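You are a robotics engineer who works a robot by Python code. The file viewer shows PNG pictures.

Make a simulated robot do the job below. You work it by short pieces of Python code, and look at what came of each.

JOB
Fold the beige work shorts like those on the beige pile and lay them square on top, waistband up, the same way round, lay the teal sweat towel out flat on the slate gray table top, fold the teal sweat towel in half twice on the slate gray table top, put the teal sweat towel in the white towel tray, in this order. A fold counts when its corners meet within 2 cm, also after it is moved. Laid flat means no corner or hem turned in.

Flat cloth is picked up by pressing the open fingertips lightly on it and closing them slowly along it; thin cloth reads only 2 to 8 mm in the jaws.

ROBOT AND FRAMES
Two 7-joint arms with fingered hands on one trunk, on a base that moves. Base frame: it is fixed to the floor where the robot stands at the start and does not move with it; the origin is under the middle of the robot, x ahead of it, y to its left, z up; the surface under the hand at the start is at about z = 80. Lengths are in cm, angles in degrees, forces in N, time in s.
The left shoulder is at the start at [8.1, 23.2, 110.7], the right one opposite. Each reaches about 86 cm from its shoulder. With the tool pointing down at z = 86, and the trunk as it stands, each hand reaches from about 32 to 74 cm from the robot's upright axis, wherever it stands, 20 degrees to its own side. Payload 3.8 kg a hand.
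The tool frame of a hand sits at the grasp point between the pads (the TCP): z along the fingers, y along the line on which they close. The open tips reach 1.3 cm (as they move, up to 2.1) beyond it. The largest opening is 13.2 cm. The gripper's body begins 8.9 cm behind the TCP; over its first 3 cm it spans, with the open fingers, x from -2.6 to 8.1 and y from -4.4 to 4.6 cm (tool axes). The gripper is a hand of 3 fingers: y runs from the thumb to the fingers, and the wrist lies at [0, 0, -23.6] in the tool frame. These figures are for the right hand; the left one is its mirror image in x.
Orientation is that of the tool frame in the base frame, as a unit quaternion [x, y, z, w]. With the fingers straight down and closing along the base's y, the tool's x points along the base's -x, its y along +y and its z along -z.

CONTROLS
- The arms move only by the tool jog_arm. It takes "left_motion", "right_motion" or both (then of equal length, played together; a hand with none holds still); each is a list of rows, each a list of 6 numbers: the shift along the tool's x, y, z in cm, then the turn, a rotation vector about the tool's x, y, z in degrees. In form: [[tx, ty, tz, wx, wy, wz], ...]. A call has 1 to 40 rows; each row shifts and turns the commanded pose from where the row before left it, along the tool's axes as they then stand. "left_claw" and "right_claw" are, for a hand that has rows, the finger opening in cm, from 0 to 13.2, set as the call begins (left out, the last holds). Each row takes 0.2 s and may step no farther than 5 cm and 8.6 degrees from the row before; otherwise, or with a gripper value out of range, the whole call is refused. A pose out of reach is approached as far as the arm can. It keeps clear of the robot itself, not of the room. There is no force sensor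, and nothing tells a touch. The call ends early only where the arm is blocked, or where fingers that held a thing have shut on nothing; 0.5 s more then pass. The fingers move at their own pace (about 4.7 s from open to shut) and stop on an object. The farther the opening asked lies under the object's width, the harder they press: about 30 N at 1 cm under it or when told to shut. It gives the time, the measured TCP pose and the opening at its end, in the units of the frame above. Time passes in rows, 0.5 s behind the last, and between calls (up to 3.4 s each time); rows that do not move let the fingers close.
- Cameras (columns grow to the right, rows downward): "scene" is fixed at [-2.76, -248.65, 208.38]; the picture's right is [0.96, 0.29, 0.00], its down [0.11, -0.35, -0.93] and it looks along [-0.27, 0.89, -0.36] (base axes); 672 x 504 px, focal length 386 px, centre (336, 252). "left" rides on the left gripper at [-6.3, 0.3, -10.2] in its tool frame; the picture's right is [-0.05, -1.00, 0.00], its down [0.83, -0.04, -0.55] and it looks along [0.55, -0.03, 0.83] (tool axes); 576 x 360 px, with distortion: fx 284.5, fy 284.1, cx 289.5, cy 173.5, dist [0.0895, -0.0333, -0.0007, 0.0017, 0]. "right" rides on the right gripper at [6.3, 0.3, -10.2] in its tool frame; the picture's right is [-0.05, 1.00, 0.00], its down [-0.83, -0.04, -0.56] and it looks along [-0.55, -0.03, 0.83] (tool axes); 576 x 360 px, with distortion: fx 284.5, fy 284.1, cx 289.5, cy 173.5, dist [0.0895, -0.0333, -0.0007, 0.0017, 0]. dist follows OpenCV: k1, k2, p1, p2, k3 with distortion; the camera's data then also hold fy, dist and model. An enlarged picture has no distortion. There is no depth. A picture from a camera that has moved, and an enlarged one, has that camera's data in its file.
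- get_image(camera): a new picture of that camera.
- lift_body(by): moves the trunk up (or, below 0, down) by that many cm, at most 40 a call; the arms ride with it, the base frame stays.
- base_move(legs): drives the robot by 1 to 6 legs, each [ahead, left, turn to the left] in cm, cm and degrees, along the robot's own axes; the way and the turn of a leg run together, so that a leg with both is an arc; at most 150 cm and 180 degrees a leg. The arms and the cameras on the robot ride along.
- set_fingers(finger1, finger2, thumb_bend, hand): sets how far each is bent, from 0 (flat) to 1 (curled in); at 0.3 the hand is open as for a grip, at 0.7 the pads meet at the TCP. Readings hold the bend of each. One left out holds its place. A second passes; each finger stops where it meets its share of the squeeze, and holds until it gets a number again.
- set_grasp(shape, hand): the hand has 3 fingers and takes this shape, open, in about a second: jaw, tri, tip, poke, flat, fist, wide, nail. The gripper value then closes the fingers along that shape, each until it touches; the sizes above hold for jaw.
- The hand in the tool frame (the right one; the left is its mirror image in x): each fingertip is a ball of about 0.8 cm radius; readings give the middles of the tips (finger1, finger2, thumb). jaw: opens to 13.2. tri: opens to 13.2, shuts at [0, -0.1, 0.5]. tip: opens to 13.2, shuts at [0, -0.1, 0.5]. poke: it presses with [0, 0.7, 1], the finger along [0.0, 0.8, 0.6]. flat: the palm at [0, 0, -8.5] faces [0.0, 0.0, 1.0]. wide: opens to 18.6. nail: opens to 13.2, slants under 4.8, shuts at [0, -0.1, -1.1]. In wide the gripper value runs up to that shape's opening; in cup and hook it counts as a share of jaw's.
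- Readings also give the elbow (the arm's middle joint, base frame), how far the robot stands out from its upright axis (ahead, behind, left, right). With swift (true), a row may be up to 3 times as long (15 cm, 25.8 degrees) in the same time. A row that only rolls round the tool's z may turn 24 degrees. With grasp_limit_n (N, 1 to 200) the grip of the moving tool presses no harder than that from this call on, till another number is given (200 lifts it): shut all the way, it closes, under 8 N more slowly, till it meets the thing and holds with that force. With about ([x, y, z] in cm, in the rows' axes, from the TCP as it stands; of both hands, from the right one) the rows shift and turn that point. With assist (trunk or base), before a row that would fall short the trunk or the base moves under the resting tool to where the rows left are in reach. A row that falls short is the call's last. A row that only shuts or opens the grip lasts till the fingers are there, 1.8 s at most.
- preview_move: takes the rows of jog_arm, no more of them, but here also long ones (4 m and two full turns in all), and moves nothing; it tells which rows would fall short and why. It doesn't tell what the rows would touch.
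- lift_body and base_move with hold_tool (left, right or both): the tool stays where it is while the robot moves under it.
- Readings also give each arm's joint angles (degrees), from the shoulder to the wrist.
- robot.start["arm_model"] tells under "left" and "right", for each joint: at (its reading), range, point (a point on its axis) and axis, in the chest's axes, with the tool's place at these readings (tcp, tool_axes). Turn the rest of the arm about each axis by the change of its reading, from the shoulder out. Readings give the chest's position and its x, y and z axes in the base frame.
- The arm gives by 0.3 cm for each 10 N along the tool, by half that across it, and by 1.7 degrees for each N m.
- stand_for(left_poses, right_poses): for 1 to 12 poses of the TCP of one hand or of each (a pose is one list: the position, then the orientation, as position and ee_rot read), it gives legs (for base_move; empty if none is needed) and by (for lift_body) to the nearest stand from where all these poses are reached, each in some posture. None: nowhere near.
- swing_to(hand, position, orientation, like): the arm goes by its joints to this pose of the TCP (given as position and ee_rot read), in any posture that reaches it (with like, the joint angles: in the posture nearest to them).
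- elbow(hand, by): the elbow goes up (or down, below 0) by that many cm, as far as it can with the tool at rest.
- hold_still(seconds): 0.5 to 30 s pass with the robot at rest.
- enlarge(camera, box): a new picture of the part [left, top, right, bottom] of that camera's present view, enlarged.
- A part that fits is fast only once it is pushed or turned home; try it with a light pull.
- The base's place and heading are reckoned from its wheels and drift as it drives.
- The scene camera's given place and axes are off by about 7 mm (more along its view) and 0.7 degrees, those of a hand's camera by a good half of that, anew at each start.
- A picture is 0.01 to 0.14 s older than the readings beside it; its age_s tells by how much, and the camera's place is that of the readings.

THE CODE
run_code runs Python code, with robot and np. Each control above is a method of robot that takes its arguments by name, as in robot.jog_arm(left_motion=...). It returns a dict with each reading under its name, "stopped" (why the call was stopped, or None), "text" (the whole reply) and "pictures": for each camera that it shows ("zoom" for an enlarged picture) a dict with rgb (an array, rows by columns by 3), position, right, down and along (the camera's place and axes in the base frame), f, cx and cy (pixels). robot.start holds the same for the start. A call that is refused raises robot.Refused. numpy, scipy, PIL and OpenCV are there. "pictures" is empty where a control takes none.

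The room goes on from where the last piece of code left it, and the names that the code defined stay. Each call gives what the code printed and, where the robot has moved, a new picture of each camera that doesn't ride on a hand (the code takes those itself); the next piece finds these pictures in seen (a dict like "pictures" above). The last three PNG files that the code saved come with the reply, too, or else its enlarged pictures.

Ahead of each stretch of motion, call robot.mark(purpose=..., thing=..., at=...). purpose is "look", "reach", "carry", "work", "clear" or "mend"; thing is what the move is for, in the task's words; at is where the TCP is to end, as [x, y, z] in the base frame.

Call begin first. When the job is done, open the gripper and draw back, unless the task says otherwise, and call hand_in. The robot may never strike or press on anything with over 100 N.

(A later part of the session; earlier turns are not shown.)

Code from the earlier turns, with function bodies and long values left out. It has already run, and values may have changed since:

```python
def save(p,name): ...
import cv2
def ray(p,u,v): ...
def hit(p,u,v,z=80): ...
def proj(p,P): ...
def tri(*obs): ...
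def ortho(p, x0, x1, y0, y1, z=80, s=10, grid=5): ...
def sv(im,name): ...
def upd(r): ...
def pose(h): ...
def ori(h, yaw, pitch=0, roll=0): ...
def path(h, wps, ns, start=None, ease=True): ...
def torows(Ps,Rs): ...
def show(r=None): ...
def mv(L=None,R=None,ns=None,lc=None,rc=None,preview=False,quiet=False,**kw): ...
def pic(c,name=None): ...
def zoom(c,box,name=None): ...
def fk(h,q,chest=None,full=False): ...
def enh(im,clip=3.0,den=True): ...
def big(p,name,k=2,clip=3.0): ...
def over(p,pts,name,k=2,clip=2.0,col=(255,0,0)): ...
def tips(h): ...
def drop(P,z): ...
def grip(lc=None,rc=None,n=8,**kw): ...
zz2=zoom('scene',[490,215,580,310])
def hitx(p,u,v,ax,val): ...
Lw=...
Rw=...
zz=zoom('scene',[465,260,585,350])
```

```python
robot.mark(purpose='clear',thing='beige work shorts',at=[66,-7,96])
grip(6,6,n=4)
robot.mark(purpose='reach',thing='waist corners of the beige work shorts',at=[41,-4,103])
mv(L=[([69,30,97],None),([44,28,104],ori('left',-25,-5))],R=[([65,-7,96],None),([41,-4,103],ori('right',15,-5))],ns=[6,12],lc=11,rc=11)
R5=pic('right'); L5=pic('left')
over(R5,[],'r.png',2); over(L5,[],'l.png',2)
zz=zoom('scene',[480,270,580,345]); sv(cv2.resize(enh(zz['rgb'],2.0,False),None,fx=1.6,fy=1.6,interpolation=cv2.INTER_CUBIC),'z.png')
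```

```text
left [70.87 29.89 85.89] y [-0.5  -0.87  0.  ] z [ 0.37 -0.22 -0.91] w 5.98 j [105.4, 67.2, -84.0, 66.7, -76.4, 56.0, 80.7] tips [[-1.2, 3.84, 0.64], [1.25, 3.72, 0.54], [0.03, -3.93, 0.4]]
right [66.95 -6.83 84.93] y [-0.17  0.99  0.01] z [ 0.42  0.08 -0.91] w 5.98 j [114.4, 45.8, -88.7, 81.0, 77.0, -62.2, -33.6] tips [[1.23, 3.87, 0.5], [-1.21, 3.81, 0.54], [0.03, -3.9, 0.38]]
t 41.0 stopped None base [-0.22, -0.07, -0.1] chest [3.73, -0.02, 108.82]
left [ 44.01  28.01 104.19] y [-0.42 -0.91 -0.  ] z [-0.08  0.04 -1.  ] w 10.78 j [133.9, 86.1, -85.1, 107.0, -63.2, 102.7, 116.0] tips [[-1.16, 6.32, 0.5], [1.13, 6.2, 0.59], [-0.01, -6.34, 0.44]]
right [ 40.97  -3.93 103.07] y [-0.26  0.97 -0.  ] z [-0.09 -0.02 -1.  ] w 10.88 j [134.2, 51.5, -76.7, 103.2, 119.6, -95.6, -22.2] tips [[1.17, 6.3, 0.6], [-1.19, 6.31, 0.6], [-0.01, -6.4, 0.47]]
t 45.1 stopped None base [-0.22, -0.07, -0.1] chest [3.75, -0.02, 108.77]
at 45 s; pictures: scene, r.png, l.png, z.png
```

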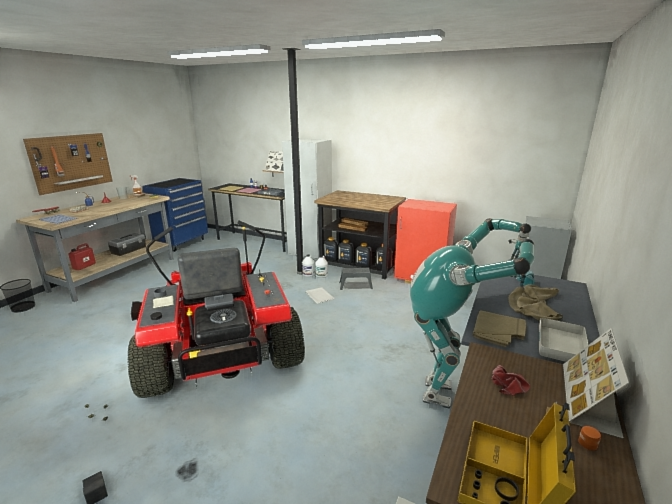

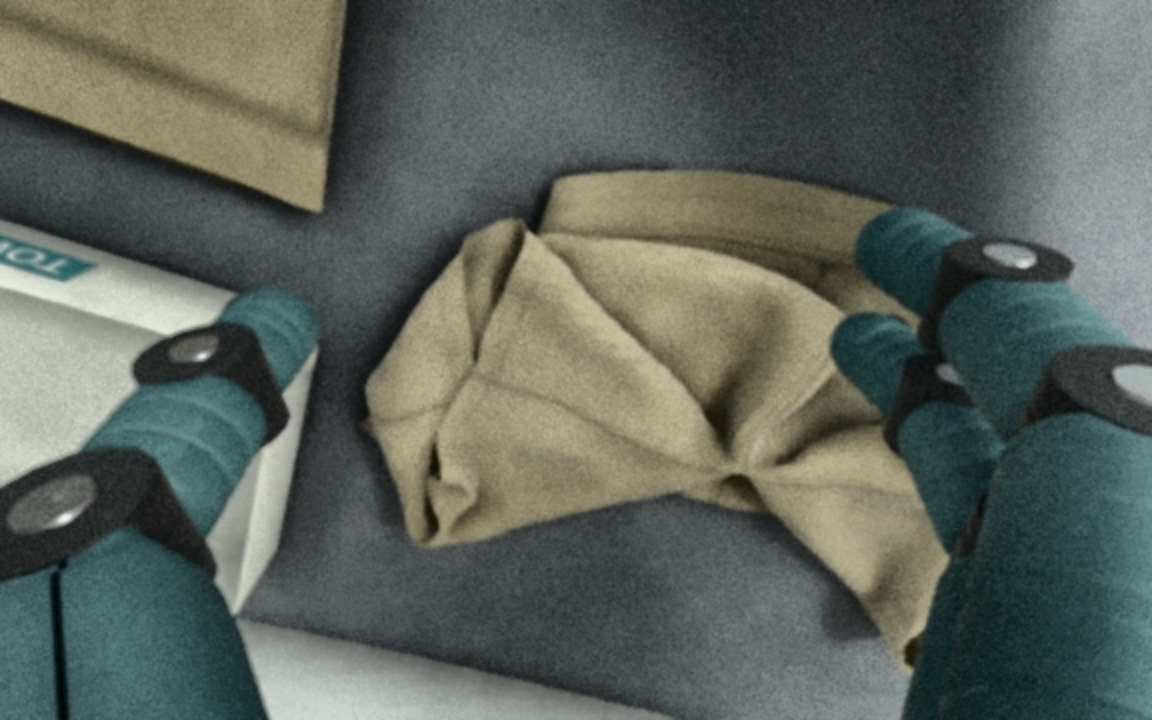

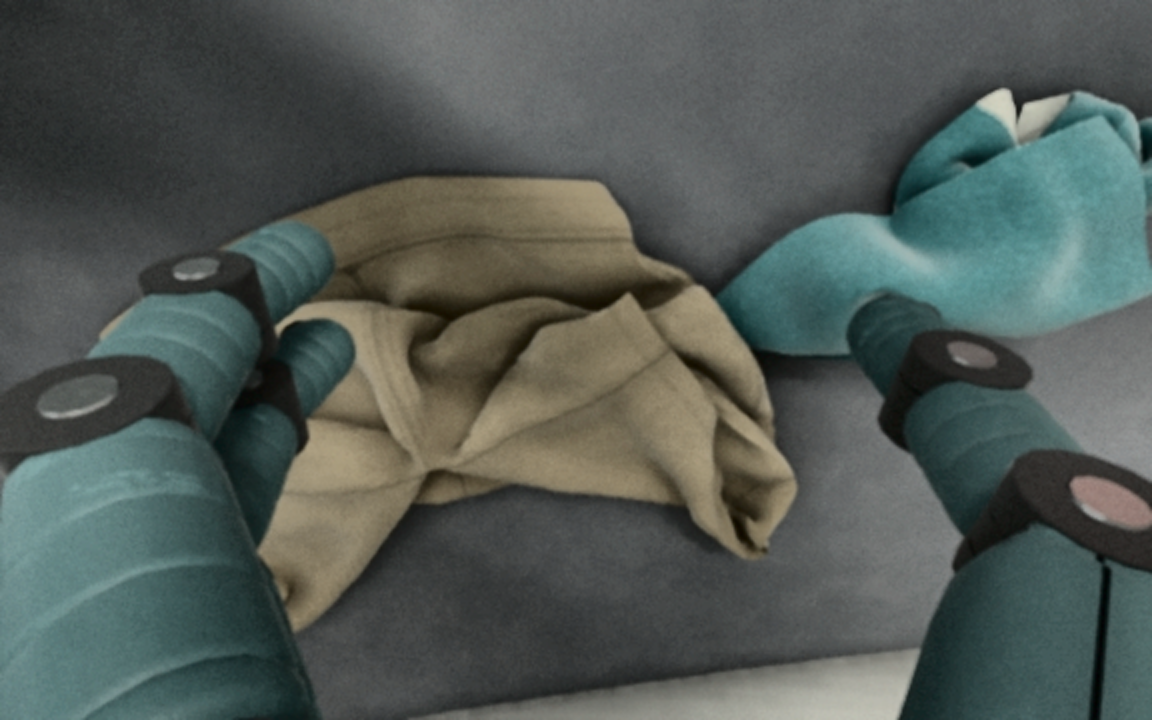

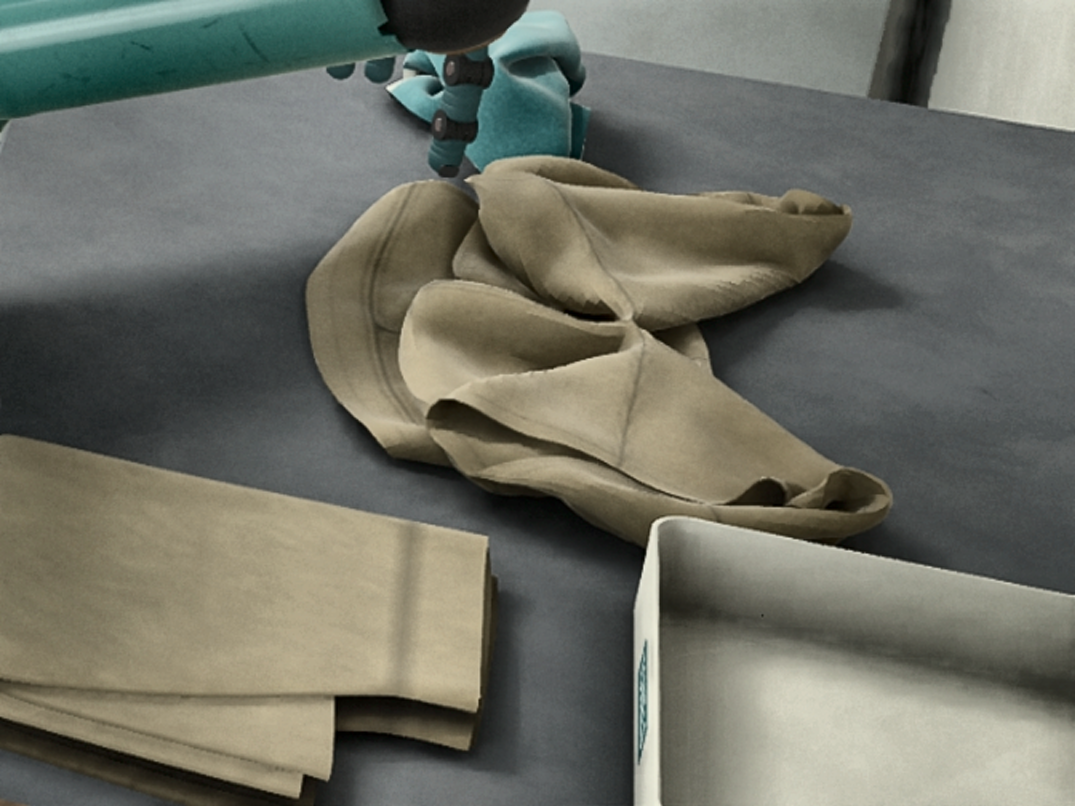

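```python
def zbig(c,box,name,clip=2.0):
    z=zoom(c,box); k=2 if c!='scene' else 1.6
    sv(cv2.resize(enh(z['rgb'],clip,False),None,fx=k,fy=k,interpolation=cv2.INTER_CUBIC),name); return z
za=zbig('right',[240,60,440,185],'z1.png')
zb=zbig('left',[155,70,375,207],'z2.png')
a=ortho(R5,30,80,-20,45,z=81,s=9); b=ortho(L5,30,80,-20,45,z=81,s=9); sv(enh(np.hstack([b,a]),2,False),'o1.png')
```

```text
at 45 s; pictures: z1.png, z2.png, o1.png
```

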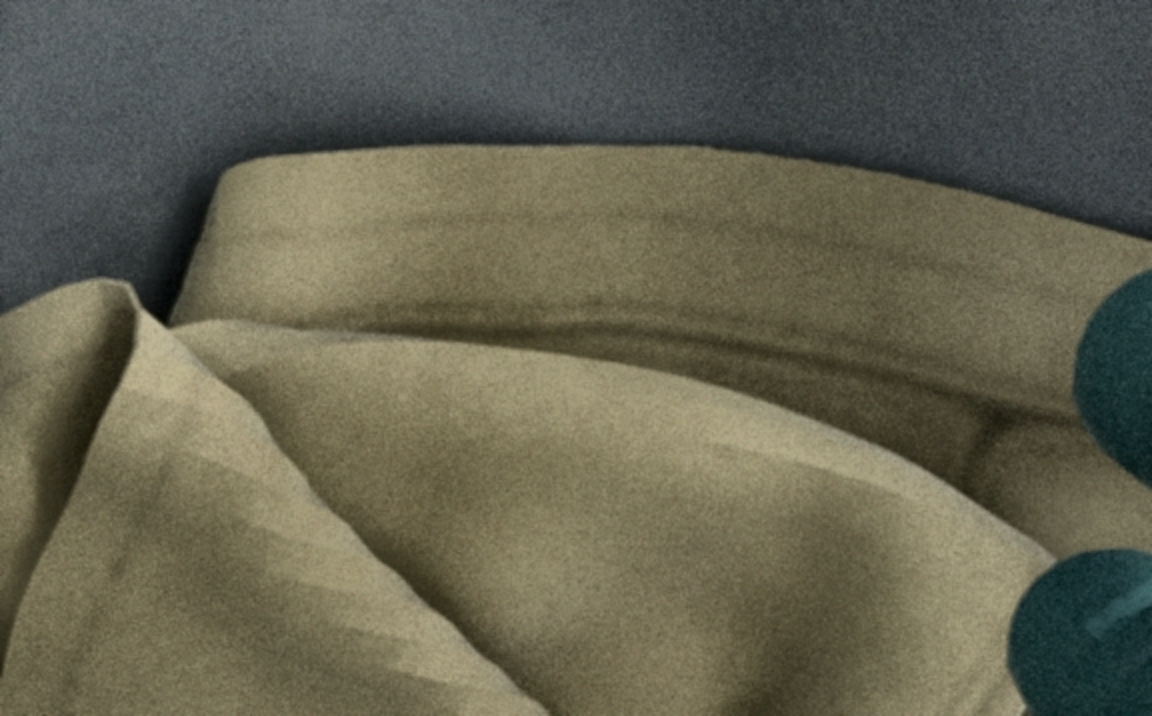

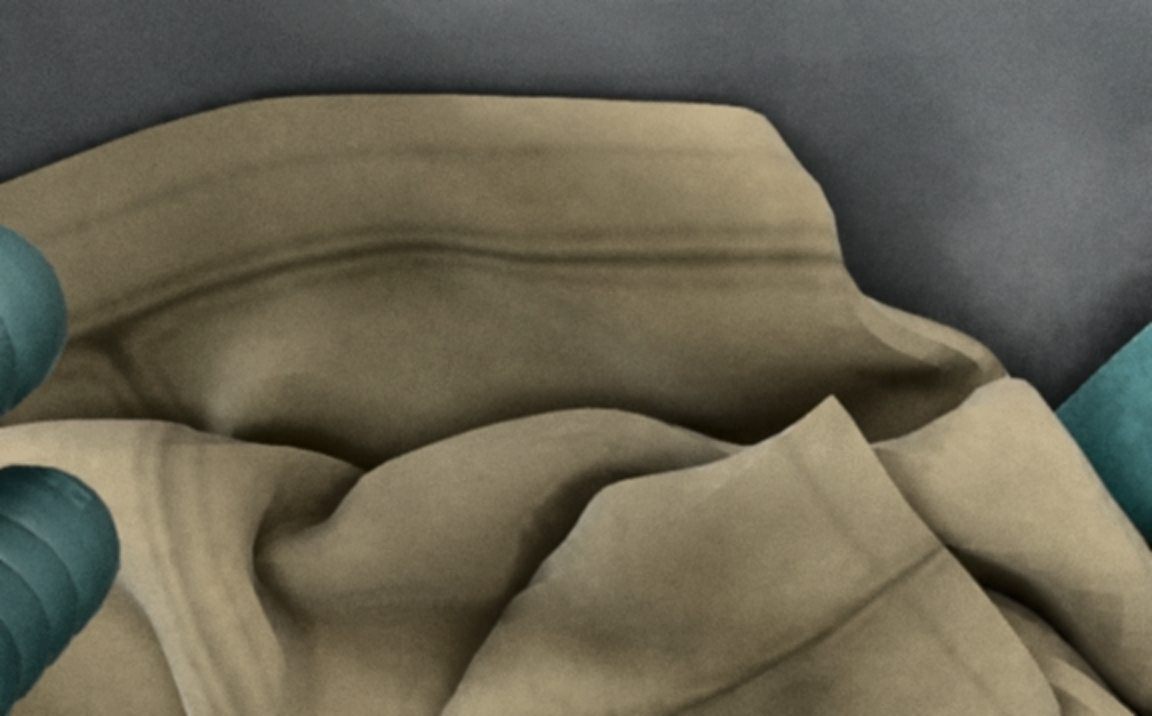

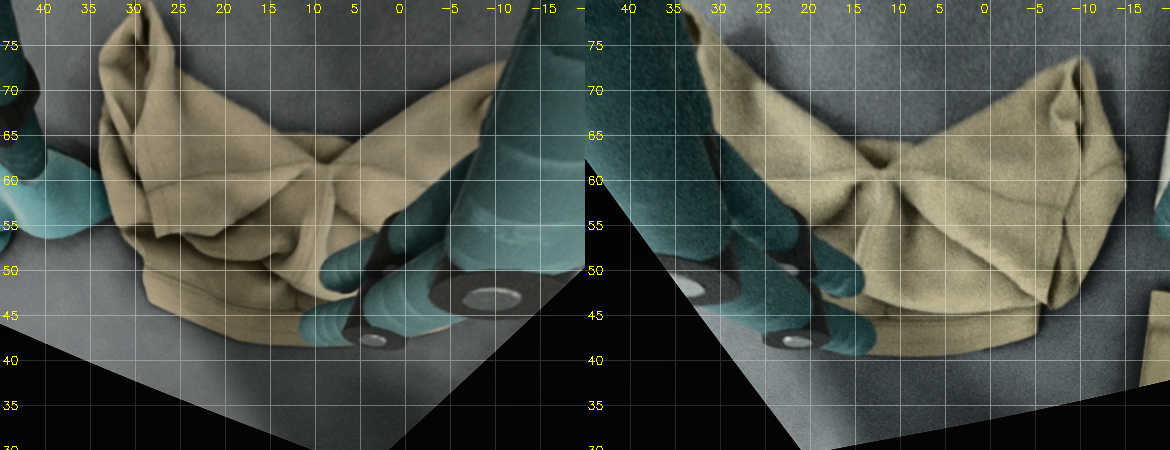

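```python
print('R end',tri((za,226/2,172/2),(zz,388/1.6,455/1.6)), [hit(za,226/2,172/2,z) for z in(80.5,82,83)])
print('L end',tri((zb,762/2,108/2),(zz,410/1.6,182/1.6)), [hit(zb,762/2,108/2,z) for z in(80.5,82,83)])
print('seam',tri((za,990/2,405/2),(zb,110/2,345/2),(zz,378/1.6,330/1.6)))
print('leg tip',tri((za,125/2,285/2),(zz,428/1.6,412/1.6)))
robot.mark(purpose='reach',thing='waist corners of the beige work shorts',at=[43,-3,81.6])
mv(L=[([46,27,91],ori('left',-105))],R=[([42.5,-3.5,91],ori('right',100))],ns=[14],lc=4.0,rc=4.0)
R6=pic('right'); L6=pic('left')
over(R6,drop(tips('right'),81),'r.png'); over(L6,drop(tips('left'),81),'l.png')
```

```text
R end (array([44.  , -5.13, 81.42]), [0.92, 0.92]) [array([43.27, -5.06, 80.5 ]), array([42.92, -5.06, 82.  ]), array([42.69, -5.06, 83.  ])]
L end (array([47.8 , 28.53, 84.28]), [1.88, 1.88]) [array([46.73, 28.56, 80.5 ]), array([46.39, 28.62, 82.  ]), array([46.17, 28.66, 83.  ])]
seam (array([45.62, 11.92, 81.01]), [1.11, 0.36, 0.82])
leg tip (array([45.45, -6.49, 85.25]), [0.93, 0.93])
left [46.01 27.   90.93] y [-0.96  0.26  0.  ] z [-0.  0. -1.] w 3.94 j [115.1, 85.9, -84.2, 115.5, -77.8, 83.4, 38.9] tips [[-1.18, 2.83, 0.47], [1.23, 2.81, 0.56], [0.01, -2.96, 0.43]]
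right [42.58 -3.59 90.97] y [-0.98 -0.18 -0.  ] z [ 0.   -0.01 -1.  ] w 4.0 j [117.3, 48.9, -75.2, 111.6, 98.8, -88.9, -101.6] tips [[1.18, 2.79, 0.53], [-1.2, 2.8, 0.46], [-0.04, -2.97, 0.39]]
t 48.3 stopped None base [-0.22, -0.07, -0.1] chest [3.72, -0.03, 108.86]
at 48 s; pictures: scene, r.png, l.png
```

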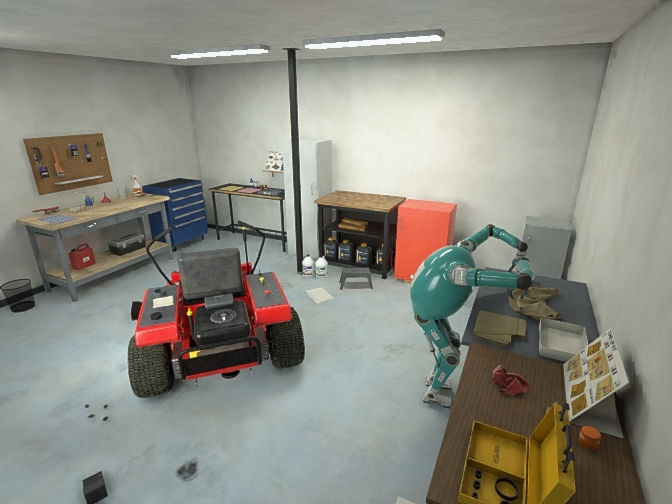

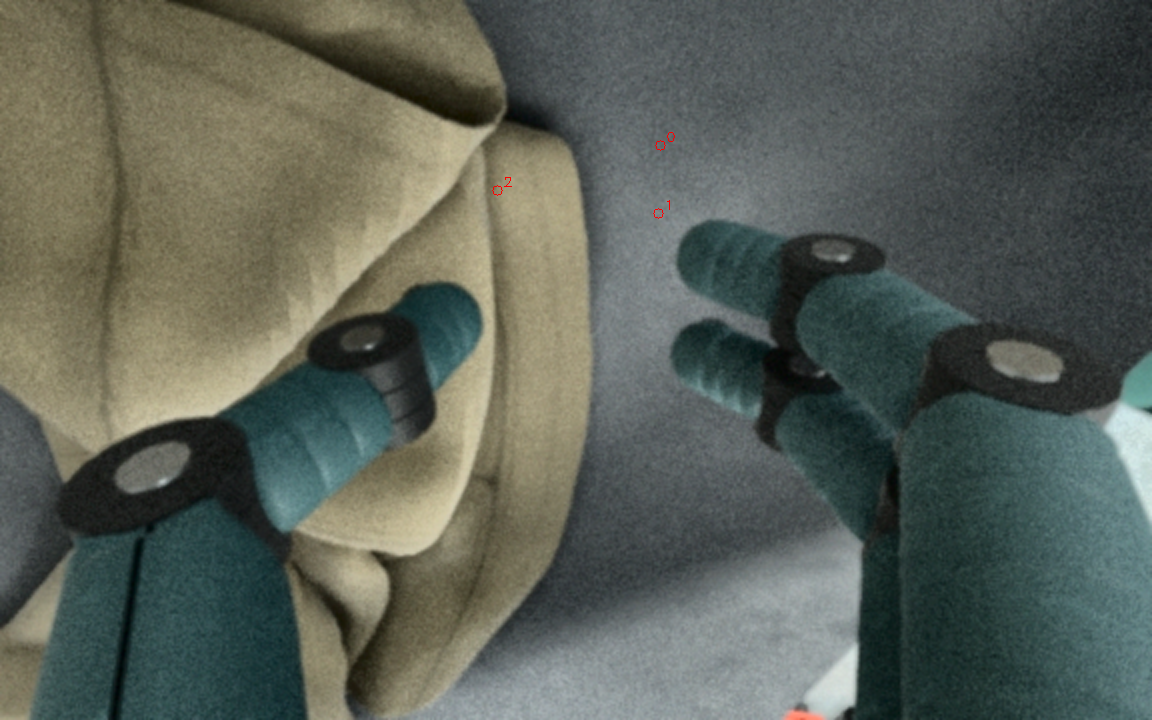

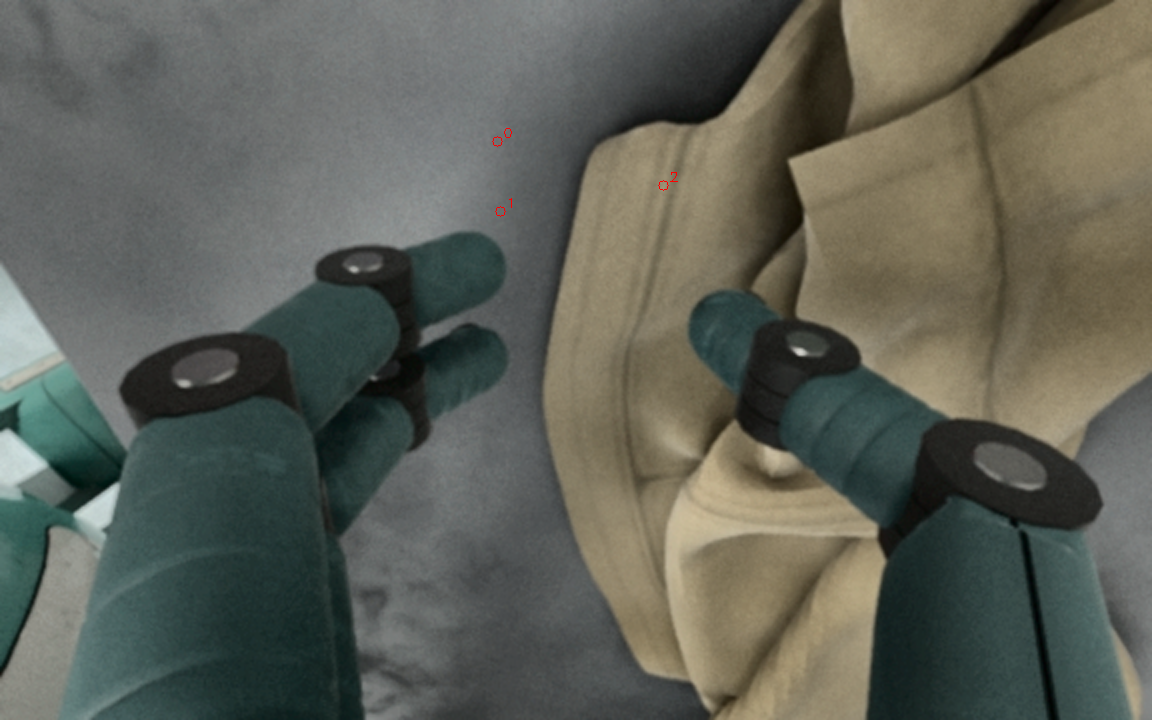

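```python
print(tri((za,226/2,172/2),(R6,285,74)), tri((zb,762/2,108/2),(L6,300,74)))
print(tri((zb,838/2,258/2),(L6,347,62)))
mv(L=[([46.8,26.0,85.5],ori('left',-108)),([47.2,25.9,81.5],ori('left',-108))],R=[([42.4,-3.0,84.3],None),([43.6,-2.8,81.5],None)],ns=[4,5])
R6=pic('right'); L6=pic('left')
over(R6,tips('right'),'r.png'); over(L6,tips('left'),'l.png')
```

```text
(array([43.01, -5.02, 81.8 ]), [0.06, 0.06]) (array([46.74, 28.34, 81.55]), [0.36, 0.36])
(array([49.55, 28.95, 84.28]), [0.19, 0.19])
left [47.27 25.85 81.71] y [-0.95  0.3  -0.01] z [ 0.   -0.01 -1.  ] w 3.97 j [108.1, 79.9, -90.7, 113.2, -86.4, 71.8, 38.7] tips [[-1.18, 2.83, 0.47], [1.23, 2.81, 0.56], [0.01, -2.96, 0.43]]
right [43.56 -2.74 81.81] y [-0.98 -0.17 -0.01] z [ 0.01 -0.   -1.  ] w 3.9 j [109.3, 44.5, -81.0, 108.9, 87.8, -82.3, -101.5] tips [[1.18, 2.79, 0.53], [-1.2, 2.8, 0.46], [0.02, -2.7, 0.31]]
t 50.6 stopped None base [-0.22, -0.07, -0.1] chest [3.68, 0.0, 108.76]
at 51 s; pictures: scene, r.png, l.png
```

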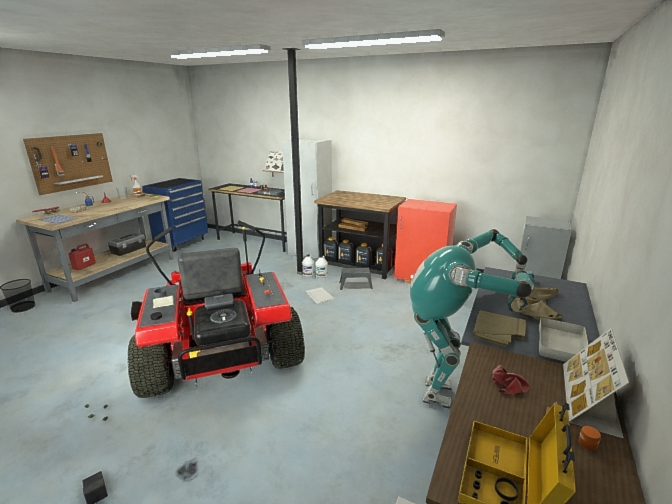

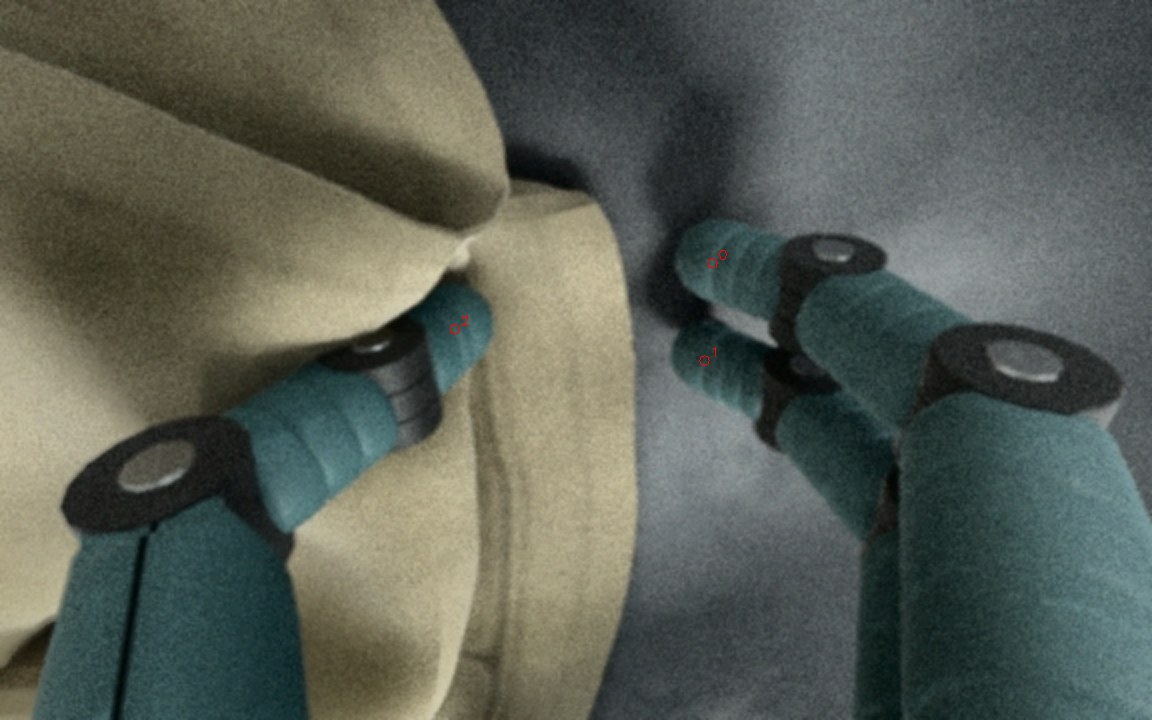

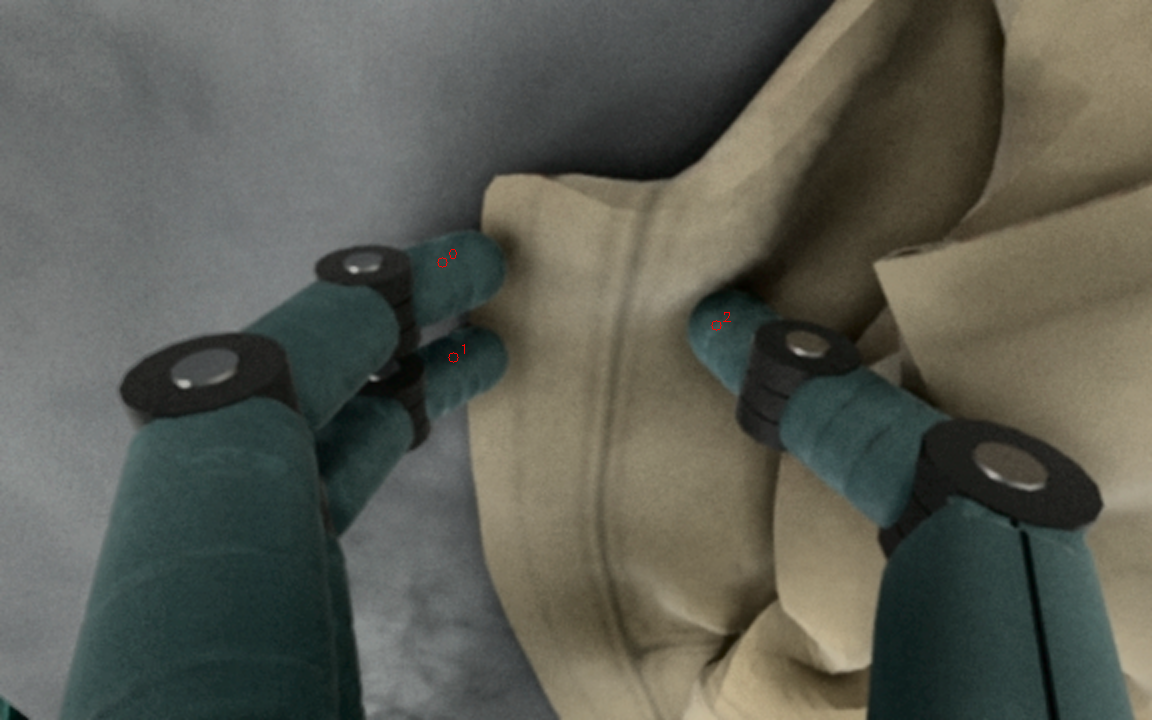

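```python
grip(0,0,n=2)
robot.mark(purpose='work',thing='spread the beige work shorts',at=[42,-3,92])
mv(L=[([45,27,92],ori('left',-100))],R=[([42,-3,92],ori('right',95))],ns=[8])
R6=pic('right'); L6=pic('left')
over(R6,[],'r.png'); over(L6,[],'l.png'); zz=zbig('scene',[480,260,580,335],'z.png')
```

```text
left [47.3  25.82 81.75] y [-0.95  0.3  -0.01] z [ 0.   -0.01 -1.  ] w 0.16 j [108.1, 80.0, -90.6, 113.2, -86.4, 71.8, 38.7] tips [[-1.15, 0.34, 0.64], [1.23, 0.35, 0.46], [0.07, -1.4, 0.36]]
right [43.55 -2.7  81.71] y [-0.98 -0.17 -0.01] z [ 0.01 -0.   -1.  ] w 0.0 j [109.3, 44.3, -81.0, 108.7, 87.9, -82.3, -101.6] tips [[1.24, -0.02, 0.49], [-1.28, 0.23, 0.54], [-0.01, -1.12, 0.31]]
t 53.3 stopped None base [-0.22, -0.07, -0.1] chest [3.69, -0.01, 108.74]
left [45.04 27.07 91.75] y [-0.98  0.18  0.  ] z [ 0.  0. -1.] w 0.13 j [116.4, 87.6, -84.0, 117.6, -76.7, 83.9, 44.6] tips [[-1.15, 0.34, 0.64], [1.23, 0.35, 0.46], [0.07, -1.4, 0.36]]
right [42.11 -3.09 91.79] y [-1.   -0.09  0.  ] z [-0. -0. -1.] w 0.0 j [118.6, 48.5, -75.0, 111.4, 100.5, -89.1, -95.9] tips [[1.18, -0.05, 0.52], [-1.13, 0.17, 0.4], [-0.01, -1.12, 0.31]]
t 55.4 stopped None base [-0.22, -0.07, -0.1] chest [3.75, -0.01, 108.8]
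at 56 s; pictures: scene, r.png, l.png, z.png
```

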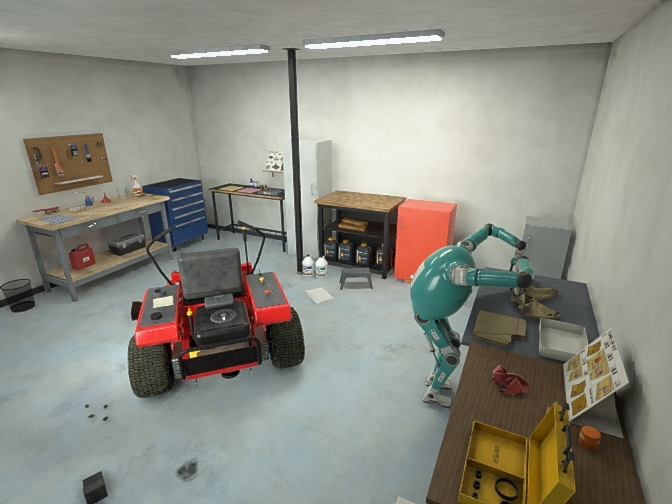

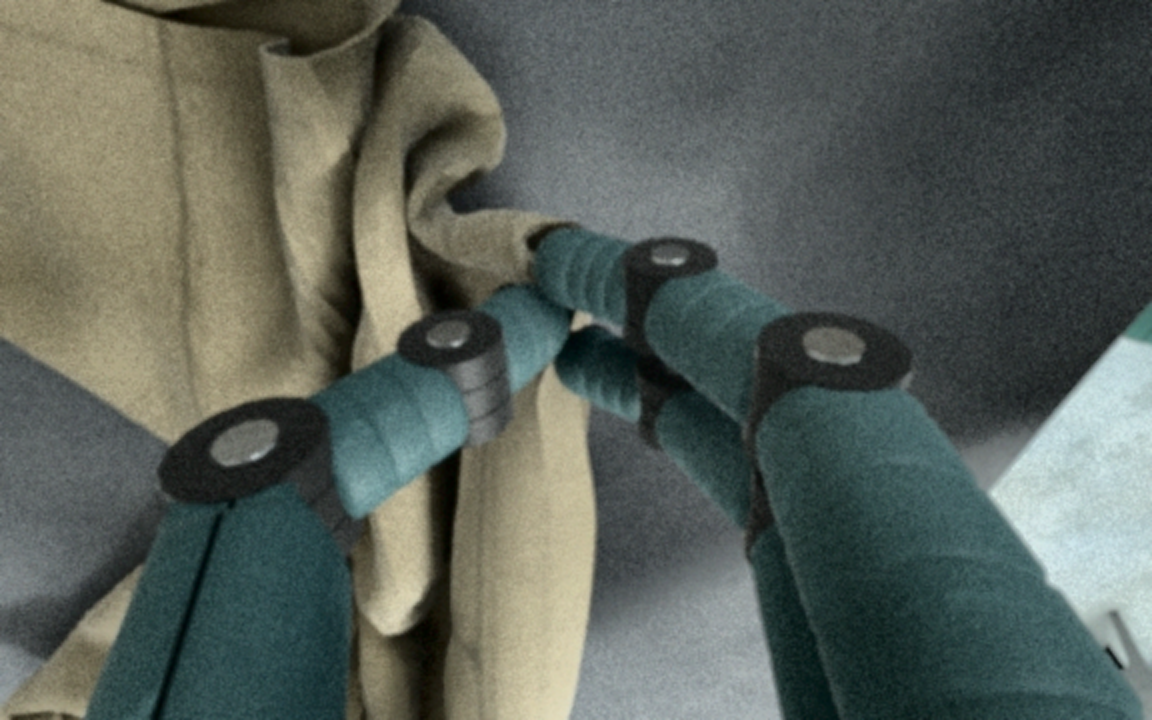

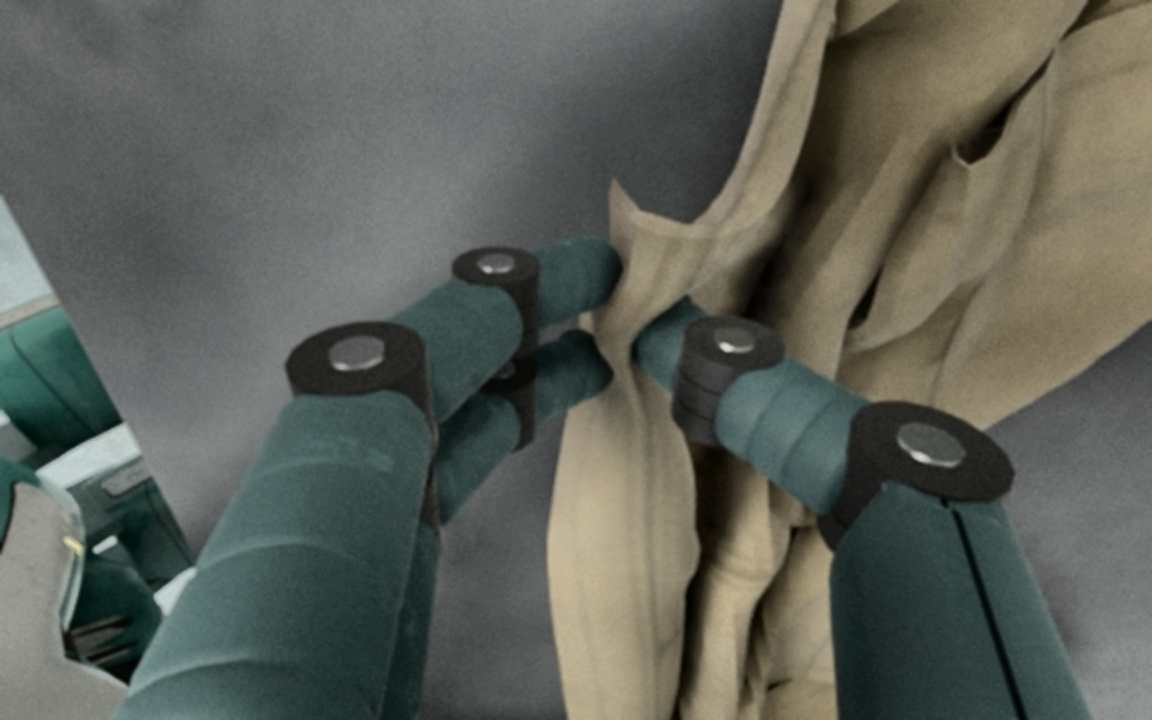

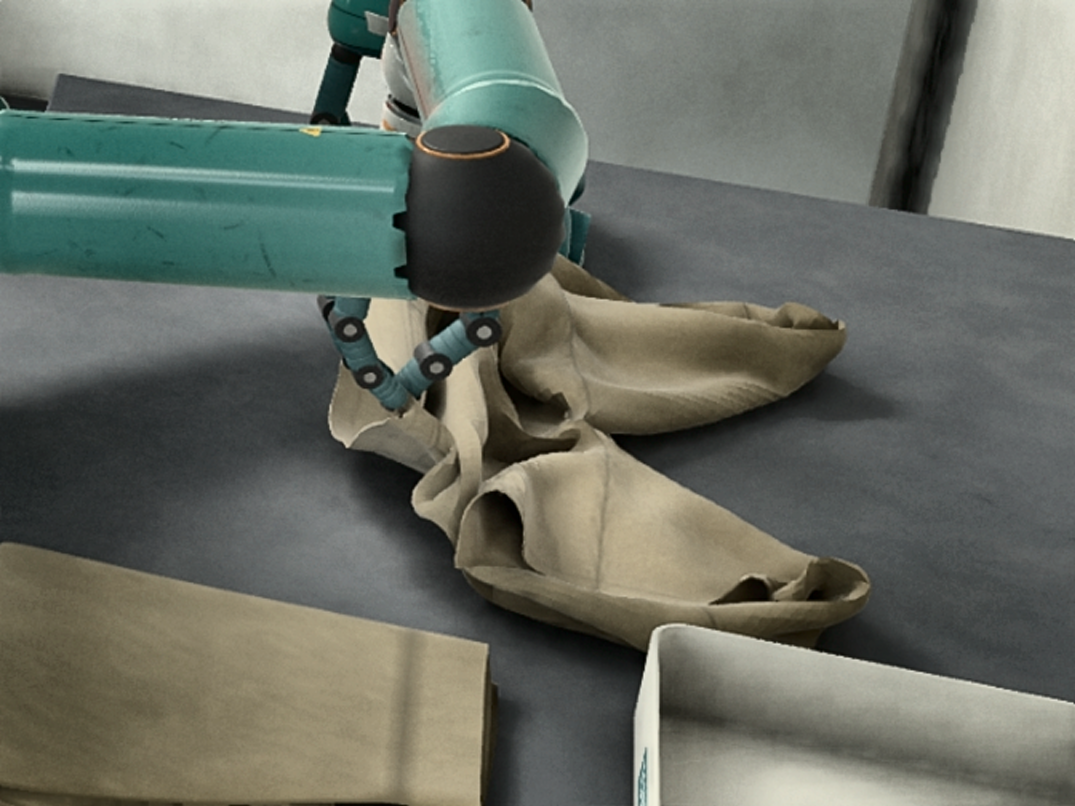

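```python
Lw=[([45,29,110],ori('left',-99,0,12)),([45,31,134],ori('left',-99,0,45))]
Rw=[([41,-1,110],ori('right',85,0,-12)),([40.3,1,134],ori('right',81,0,-45))]
r=mv(L=Lw,R=Rw,ns=[8,11],preview=True)
if 'every row is in reach' in r['text']:
    robot.mark(purpose='work',thing='spread the beige work shorts',at=[40,1,134])
    mv(L=Lw,R=Rw,ns=[8,11])
    R6=pic('right'); L6=pic('left')
    over(R6,[],'r.png'); over(L6,[],'l.png'); zz=zbig('scene',[455,195,605,335],'z.png')
```

```text
left_motion 19 max step 2.74 turn 3.00
right_motion 19 max step 2.74 turn 3.02
every row is in reach
left fingertips at the last pose, as now bent (base frame): [[45.4, 32.0, 133.4], [44.9, 29.7, 133.5], [46.2, 30.7, 134.8]]
right fingertips at the last pose, as now bent (base frame): [[40.6, -0.3, 133.7], [40.7, 2.1, 133.6], [41.3, 0.8, 134.6]]
left [ 44.99  30.79 134.03] y [-0.7   0.11 -0.71] z [ 0.7  -0.11 -0.7 ] w 0.13 j [154.3, 91.4, -61.1, 96.2, -78.8, 106.3, 34.9] tips [[-1.15, 0.34, 0.64], [1.16, 0.22, 0.31], [0.07, -1.4, 0.36]]
right [ 40.4    0.97 133.99] y [-0.7   0.11 -0.71] z [ 0.7  -0.11 -0.71] w 0.0 j [169.4, 40.0, -70.0, 83.3, 97.2, -115.0, -93.6] tips [[1.18, -0.05, 0.52], [-1.13, 0.17, 0.4], [-0.01, -1.12, 0.31]]
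t 60.1 stopped None base [-0.21, -0.07, -0.1] chest [3.78, -0.02, 108.8]
at 61 s; pictures: scene, r.png, l.png, z.png
```

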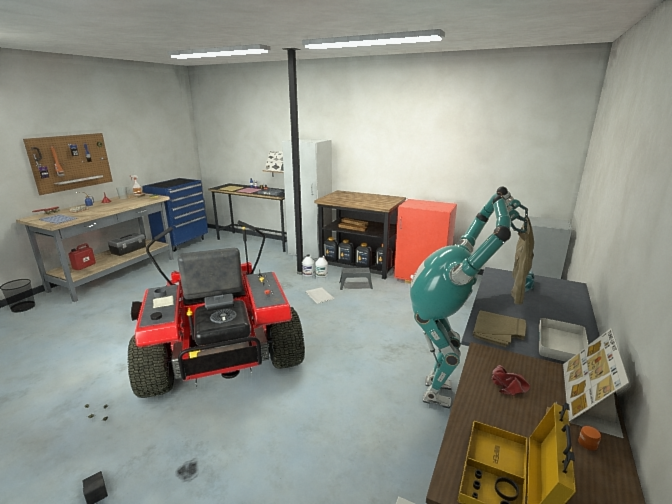

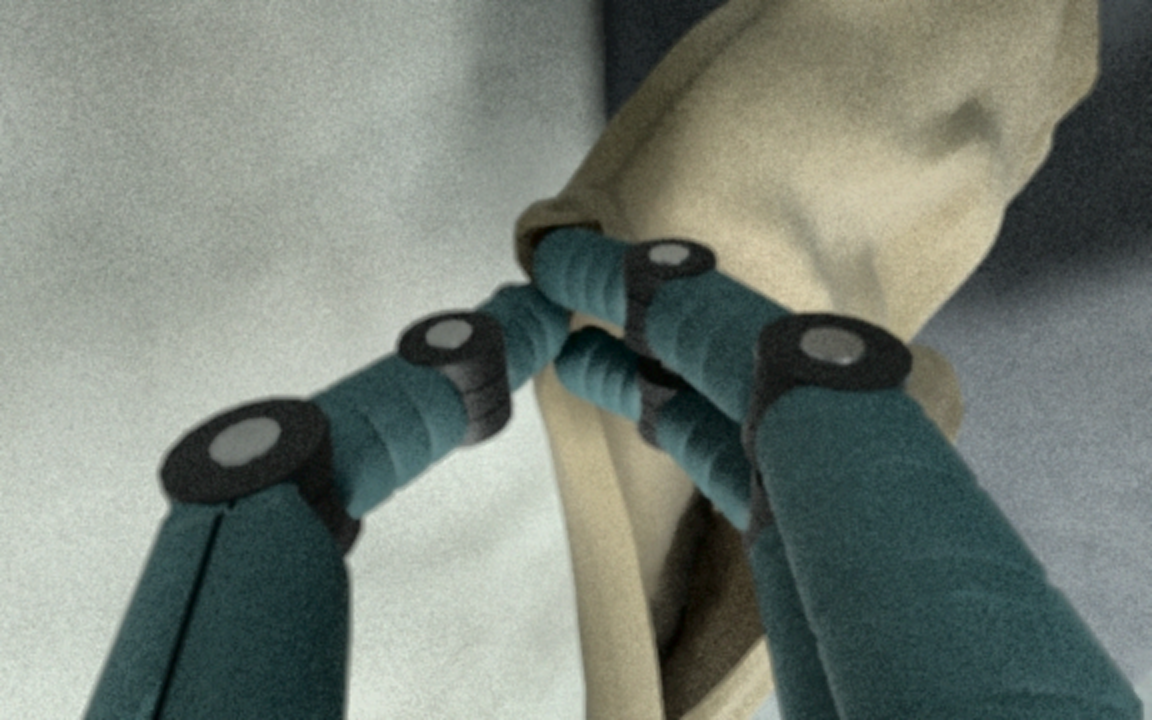

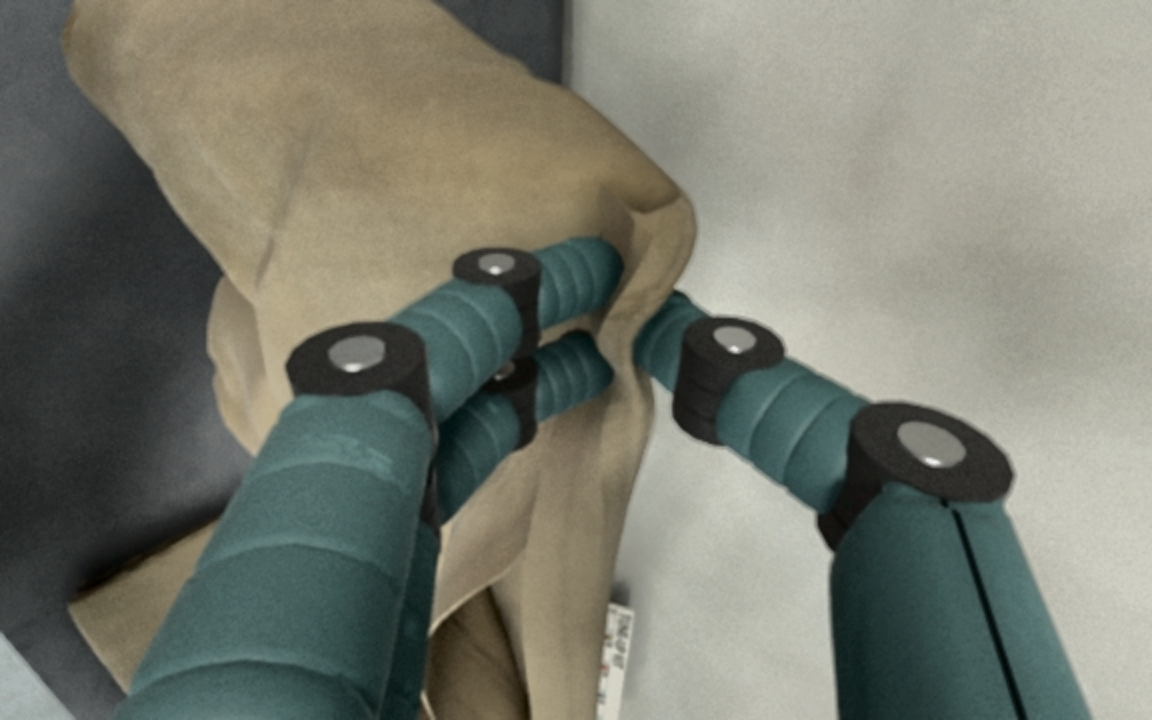

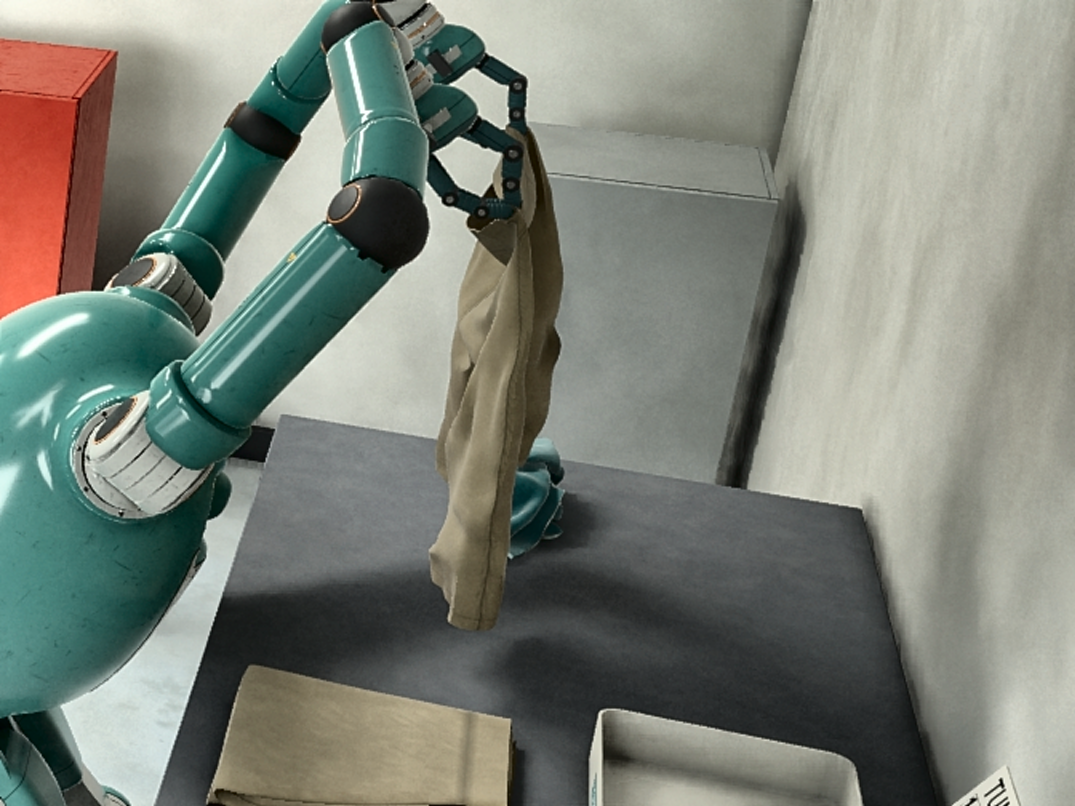

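```python
zz1=zbig('scene',[495,205,555,260],'z1.png'); zz2=zbig('scene',[490,255,555,315],'z2.png')
for y in(-10,-5,0): print(hitx(zz,480/1.6,628/1.6,1,y),hitx(zz,432/1.6,550/1.6,1,y))
print(robot.stand_for(left_poses=[[70,27,84]+list(ori('left',-99,0,10).as_quat())],right_poses=[[65.5,-2.5,84]+list(ori('right',81,0,-10).as_quat())])['text'])
```

```text
[ 45.26 -10.    90.3 ] [ 39.11 -10.    98.89]
[46.27 -5.   87.83] [39.98 -5.   96.59]
[47.28  0.   85.35] [40.86  0.   94.3 ]
legs: [[7.5, 7.5, 0.0]]
by: 0.0
at 64 s; pictures: scene, z1.png, z2.png
```

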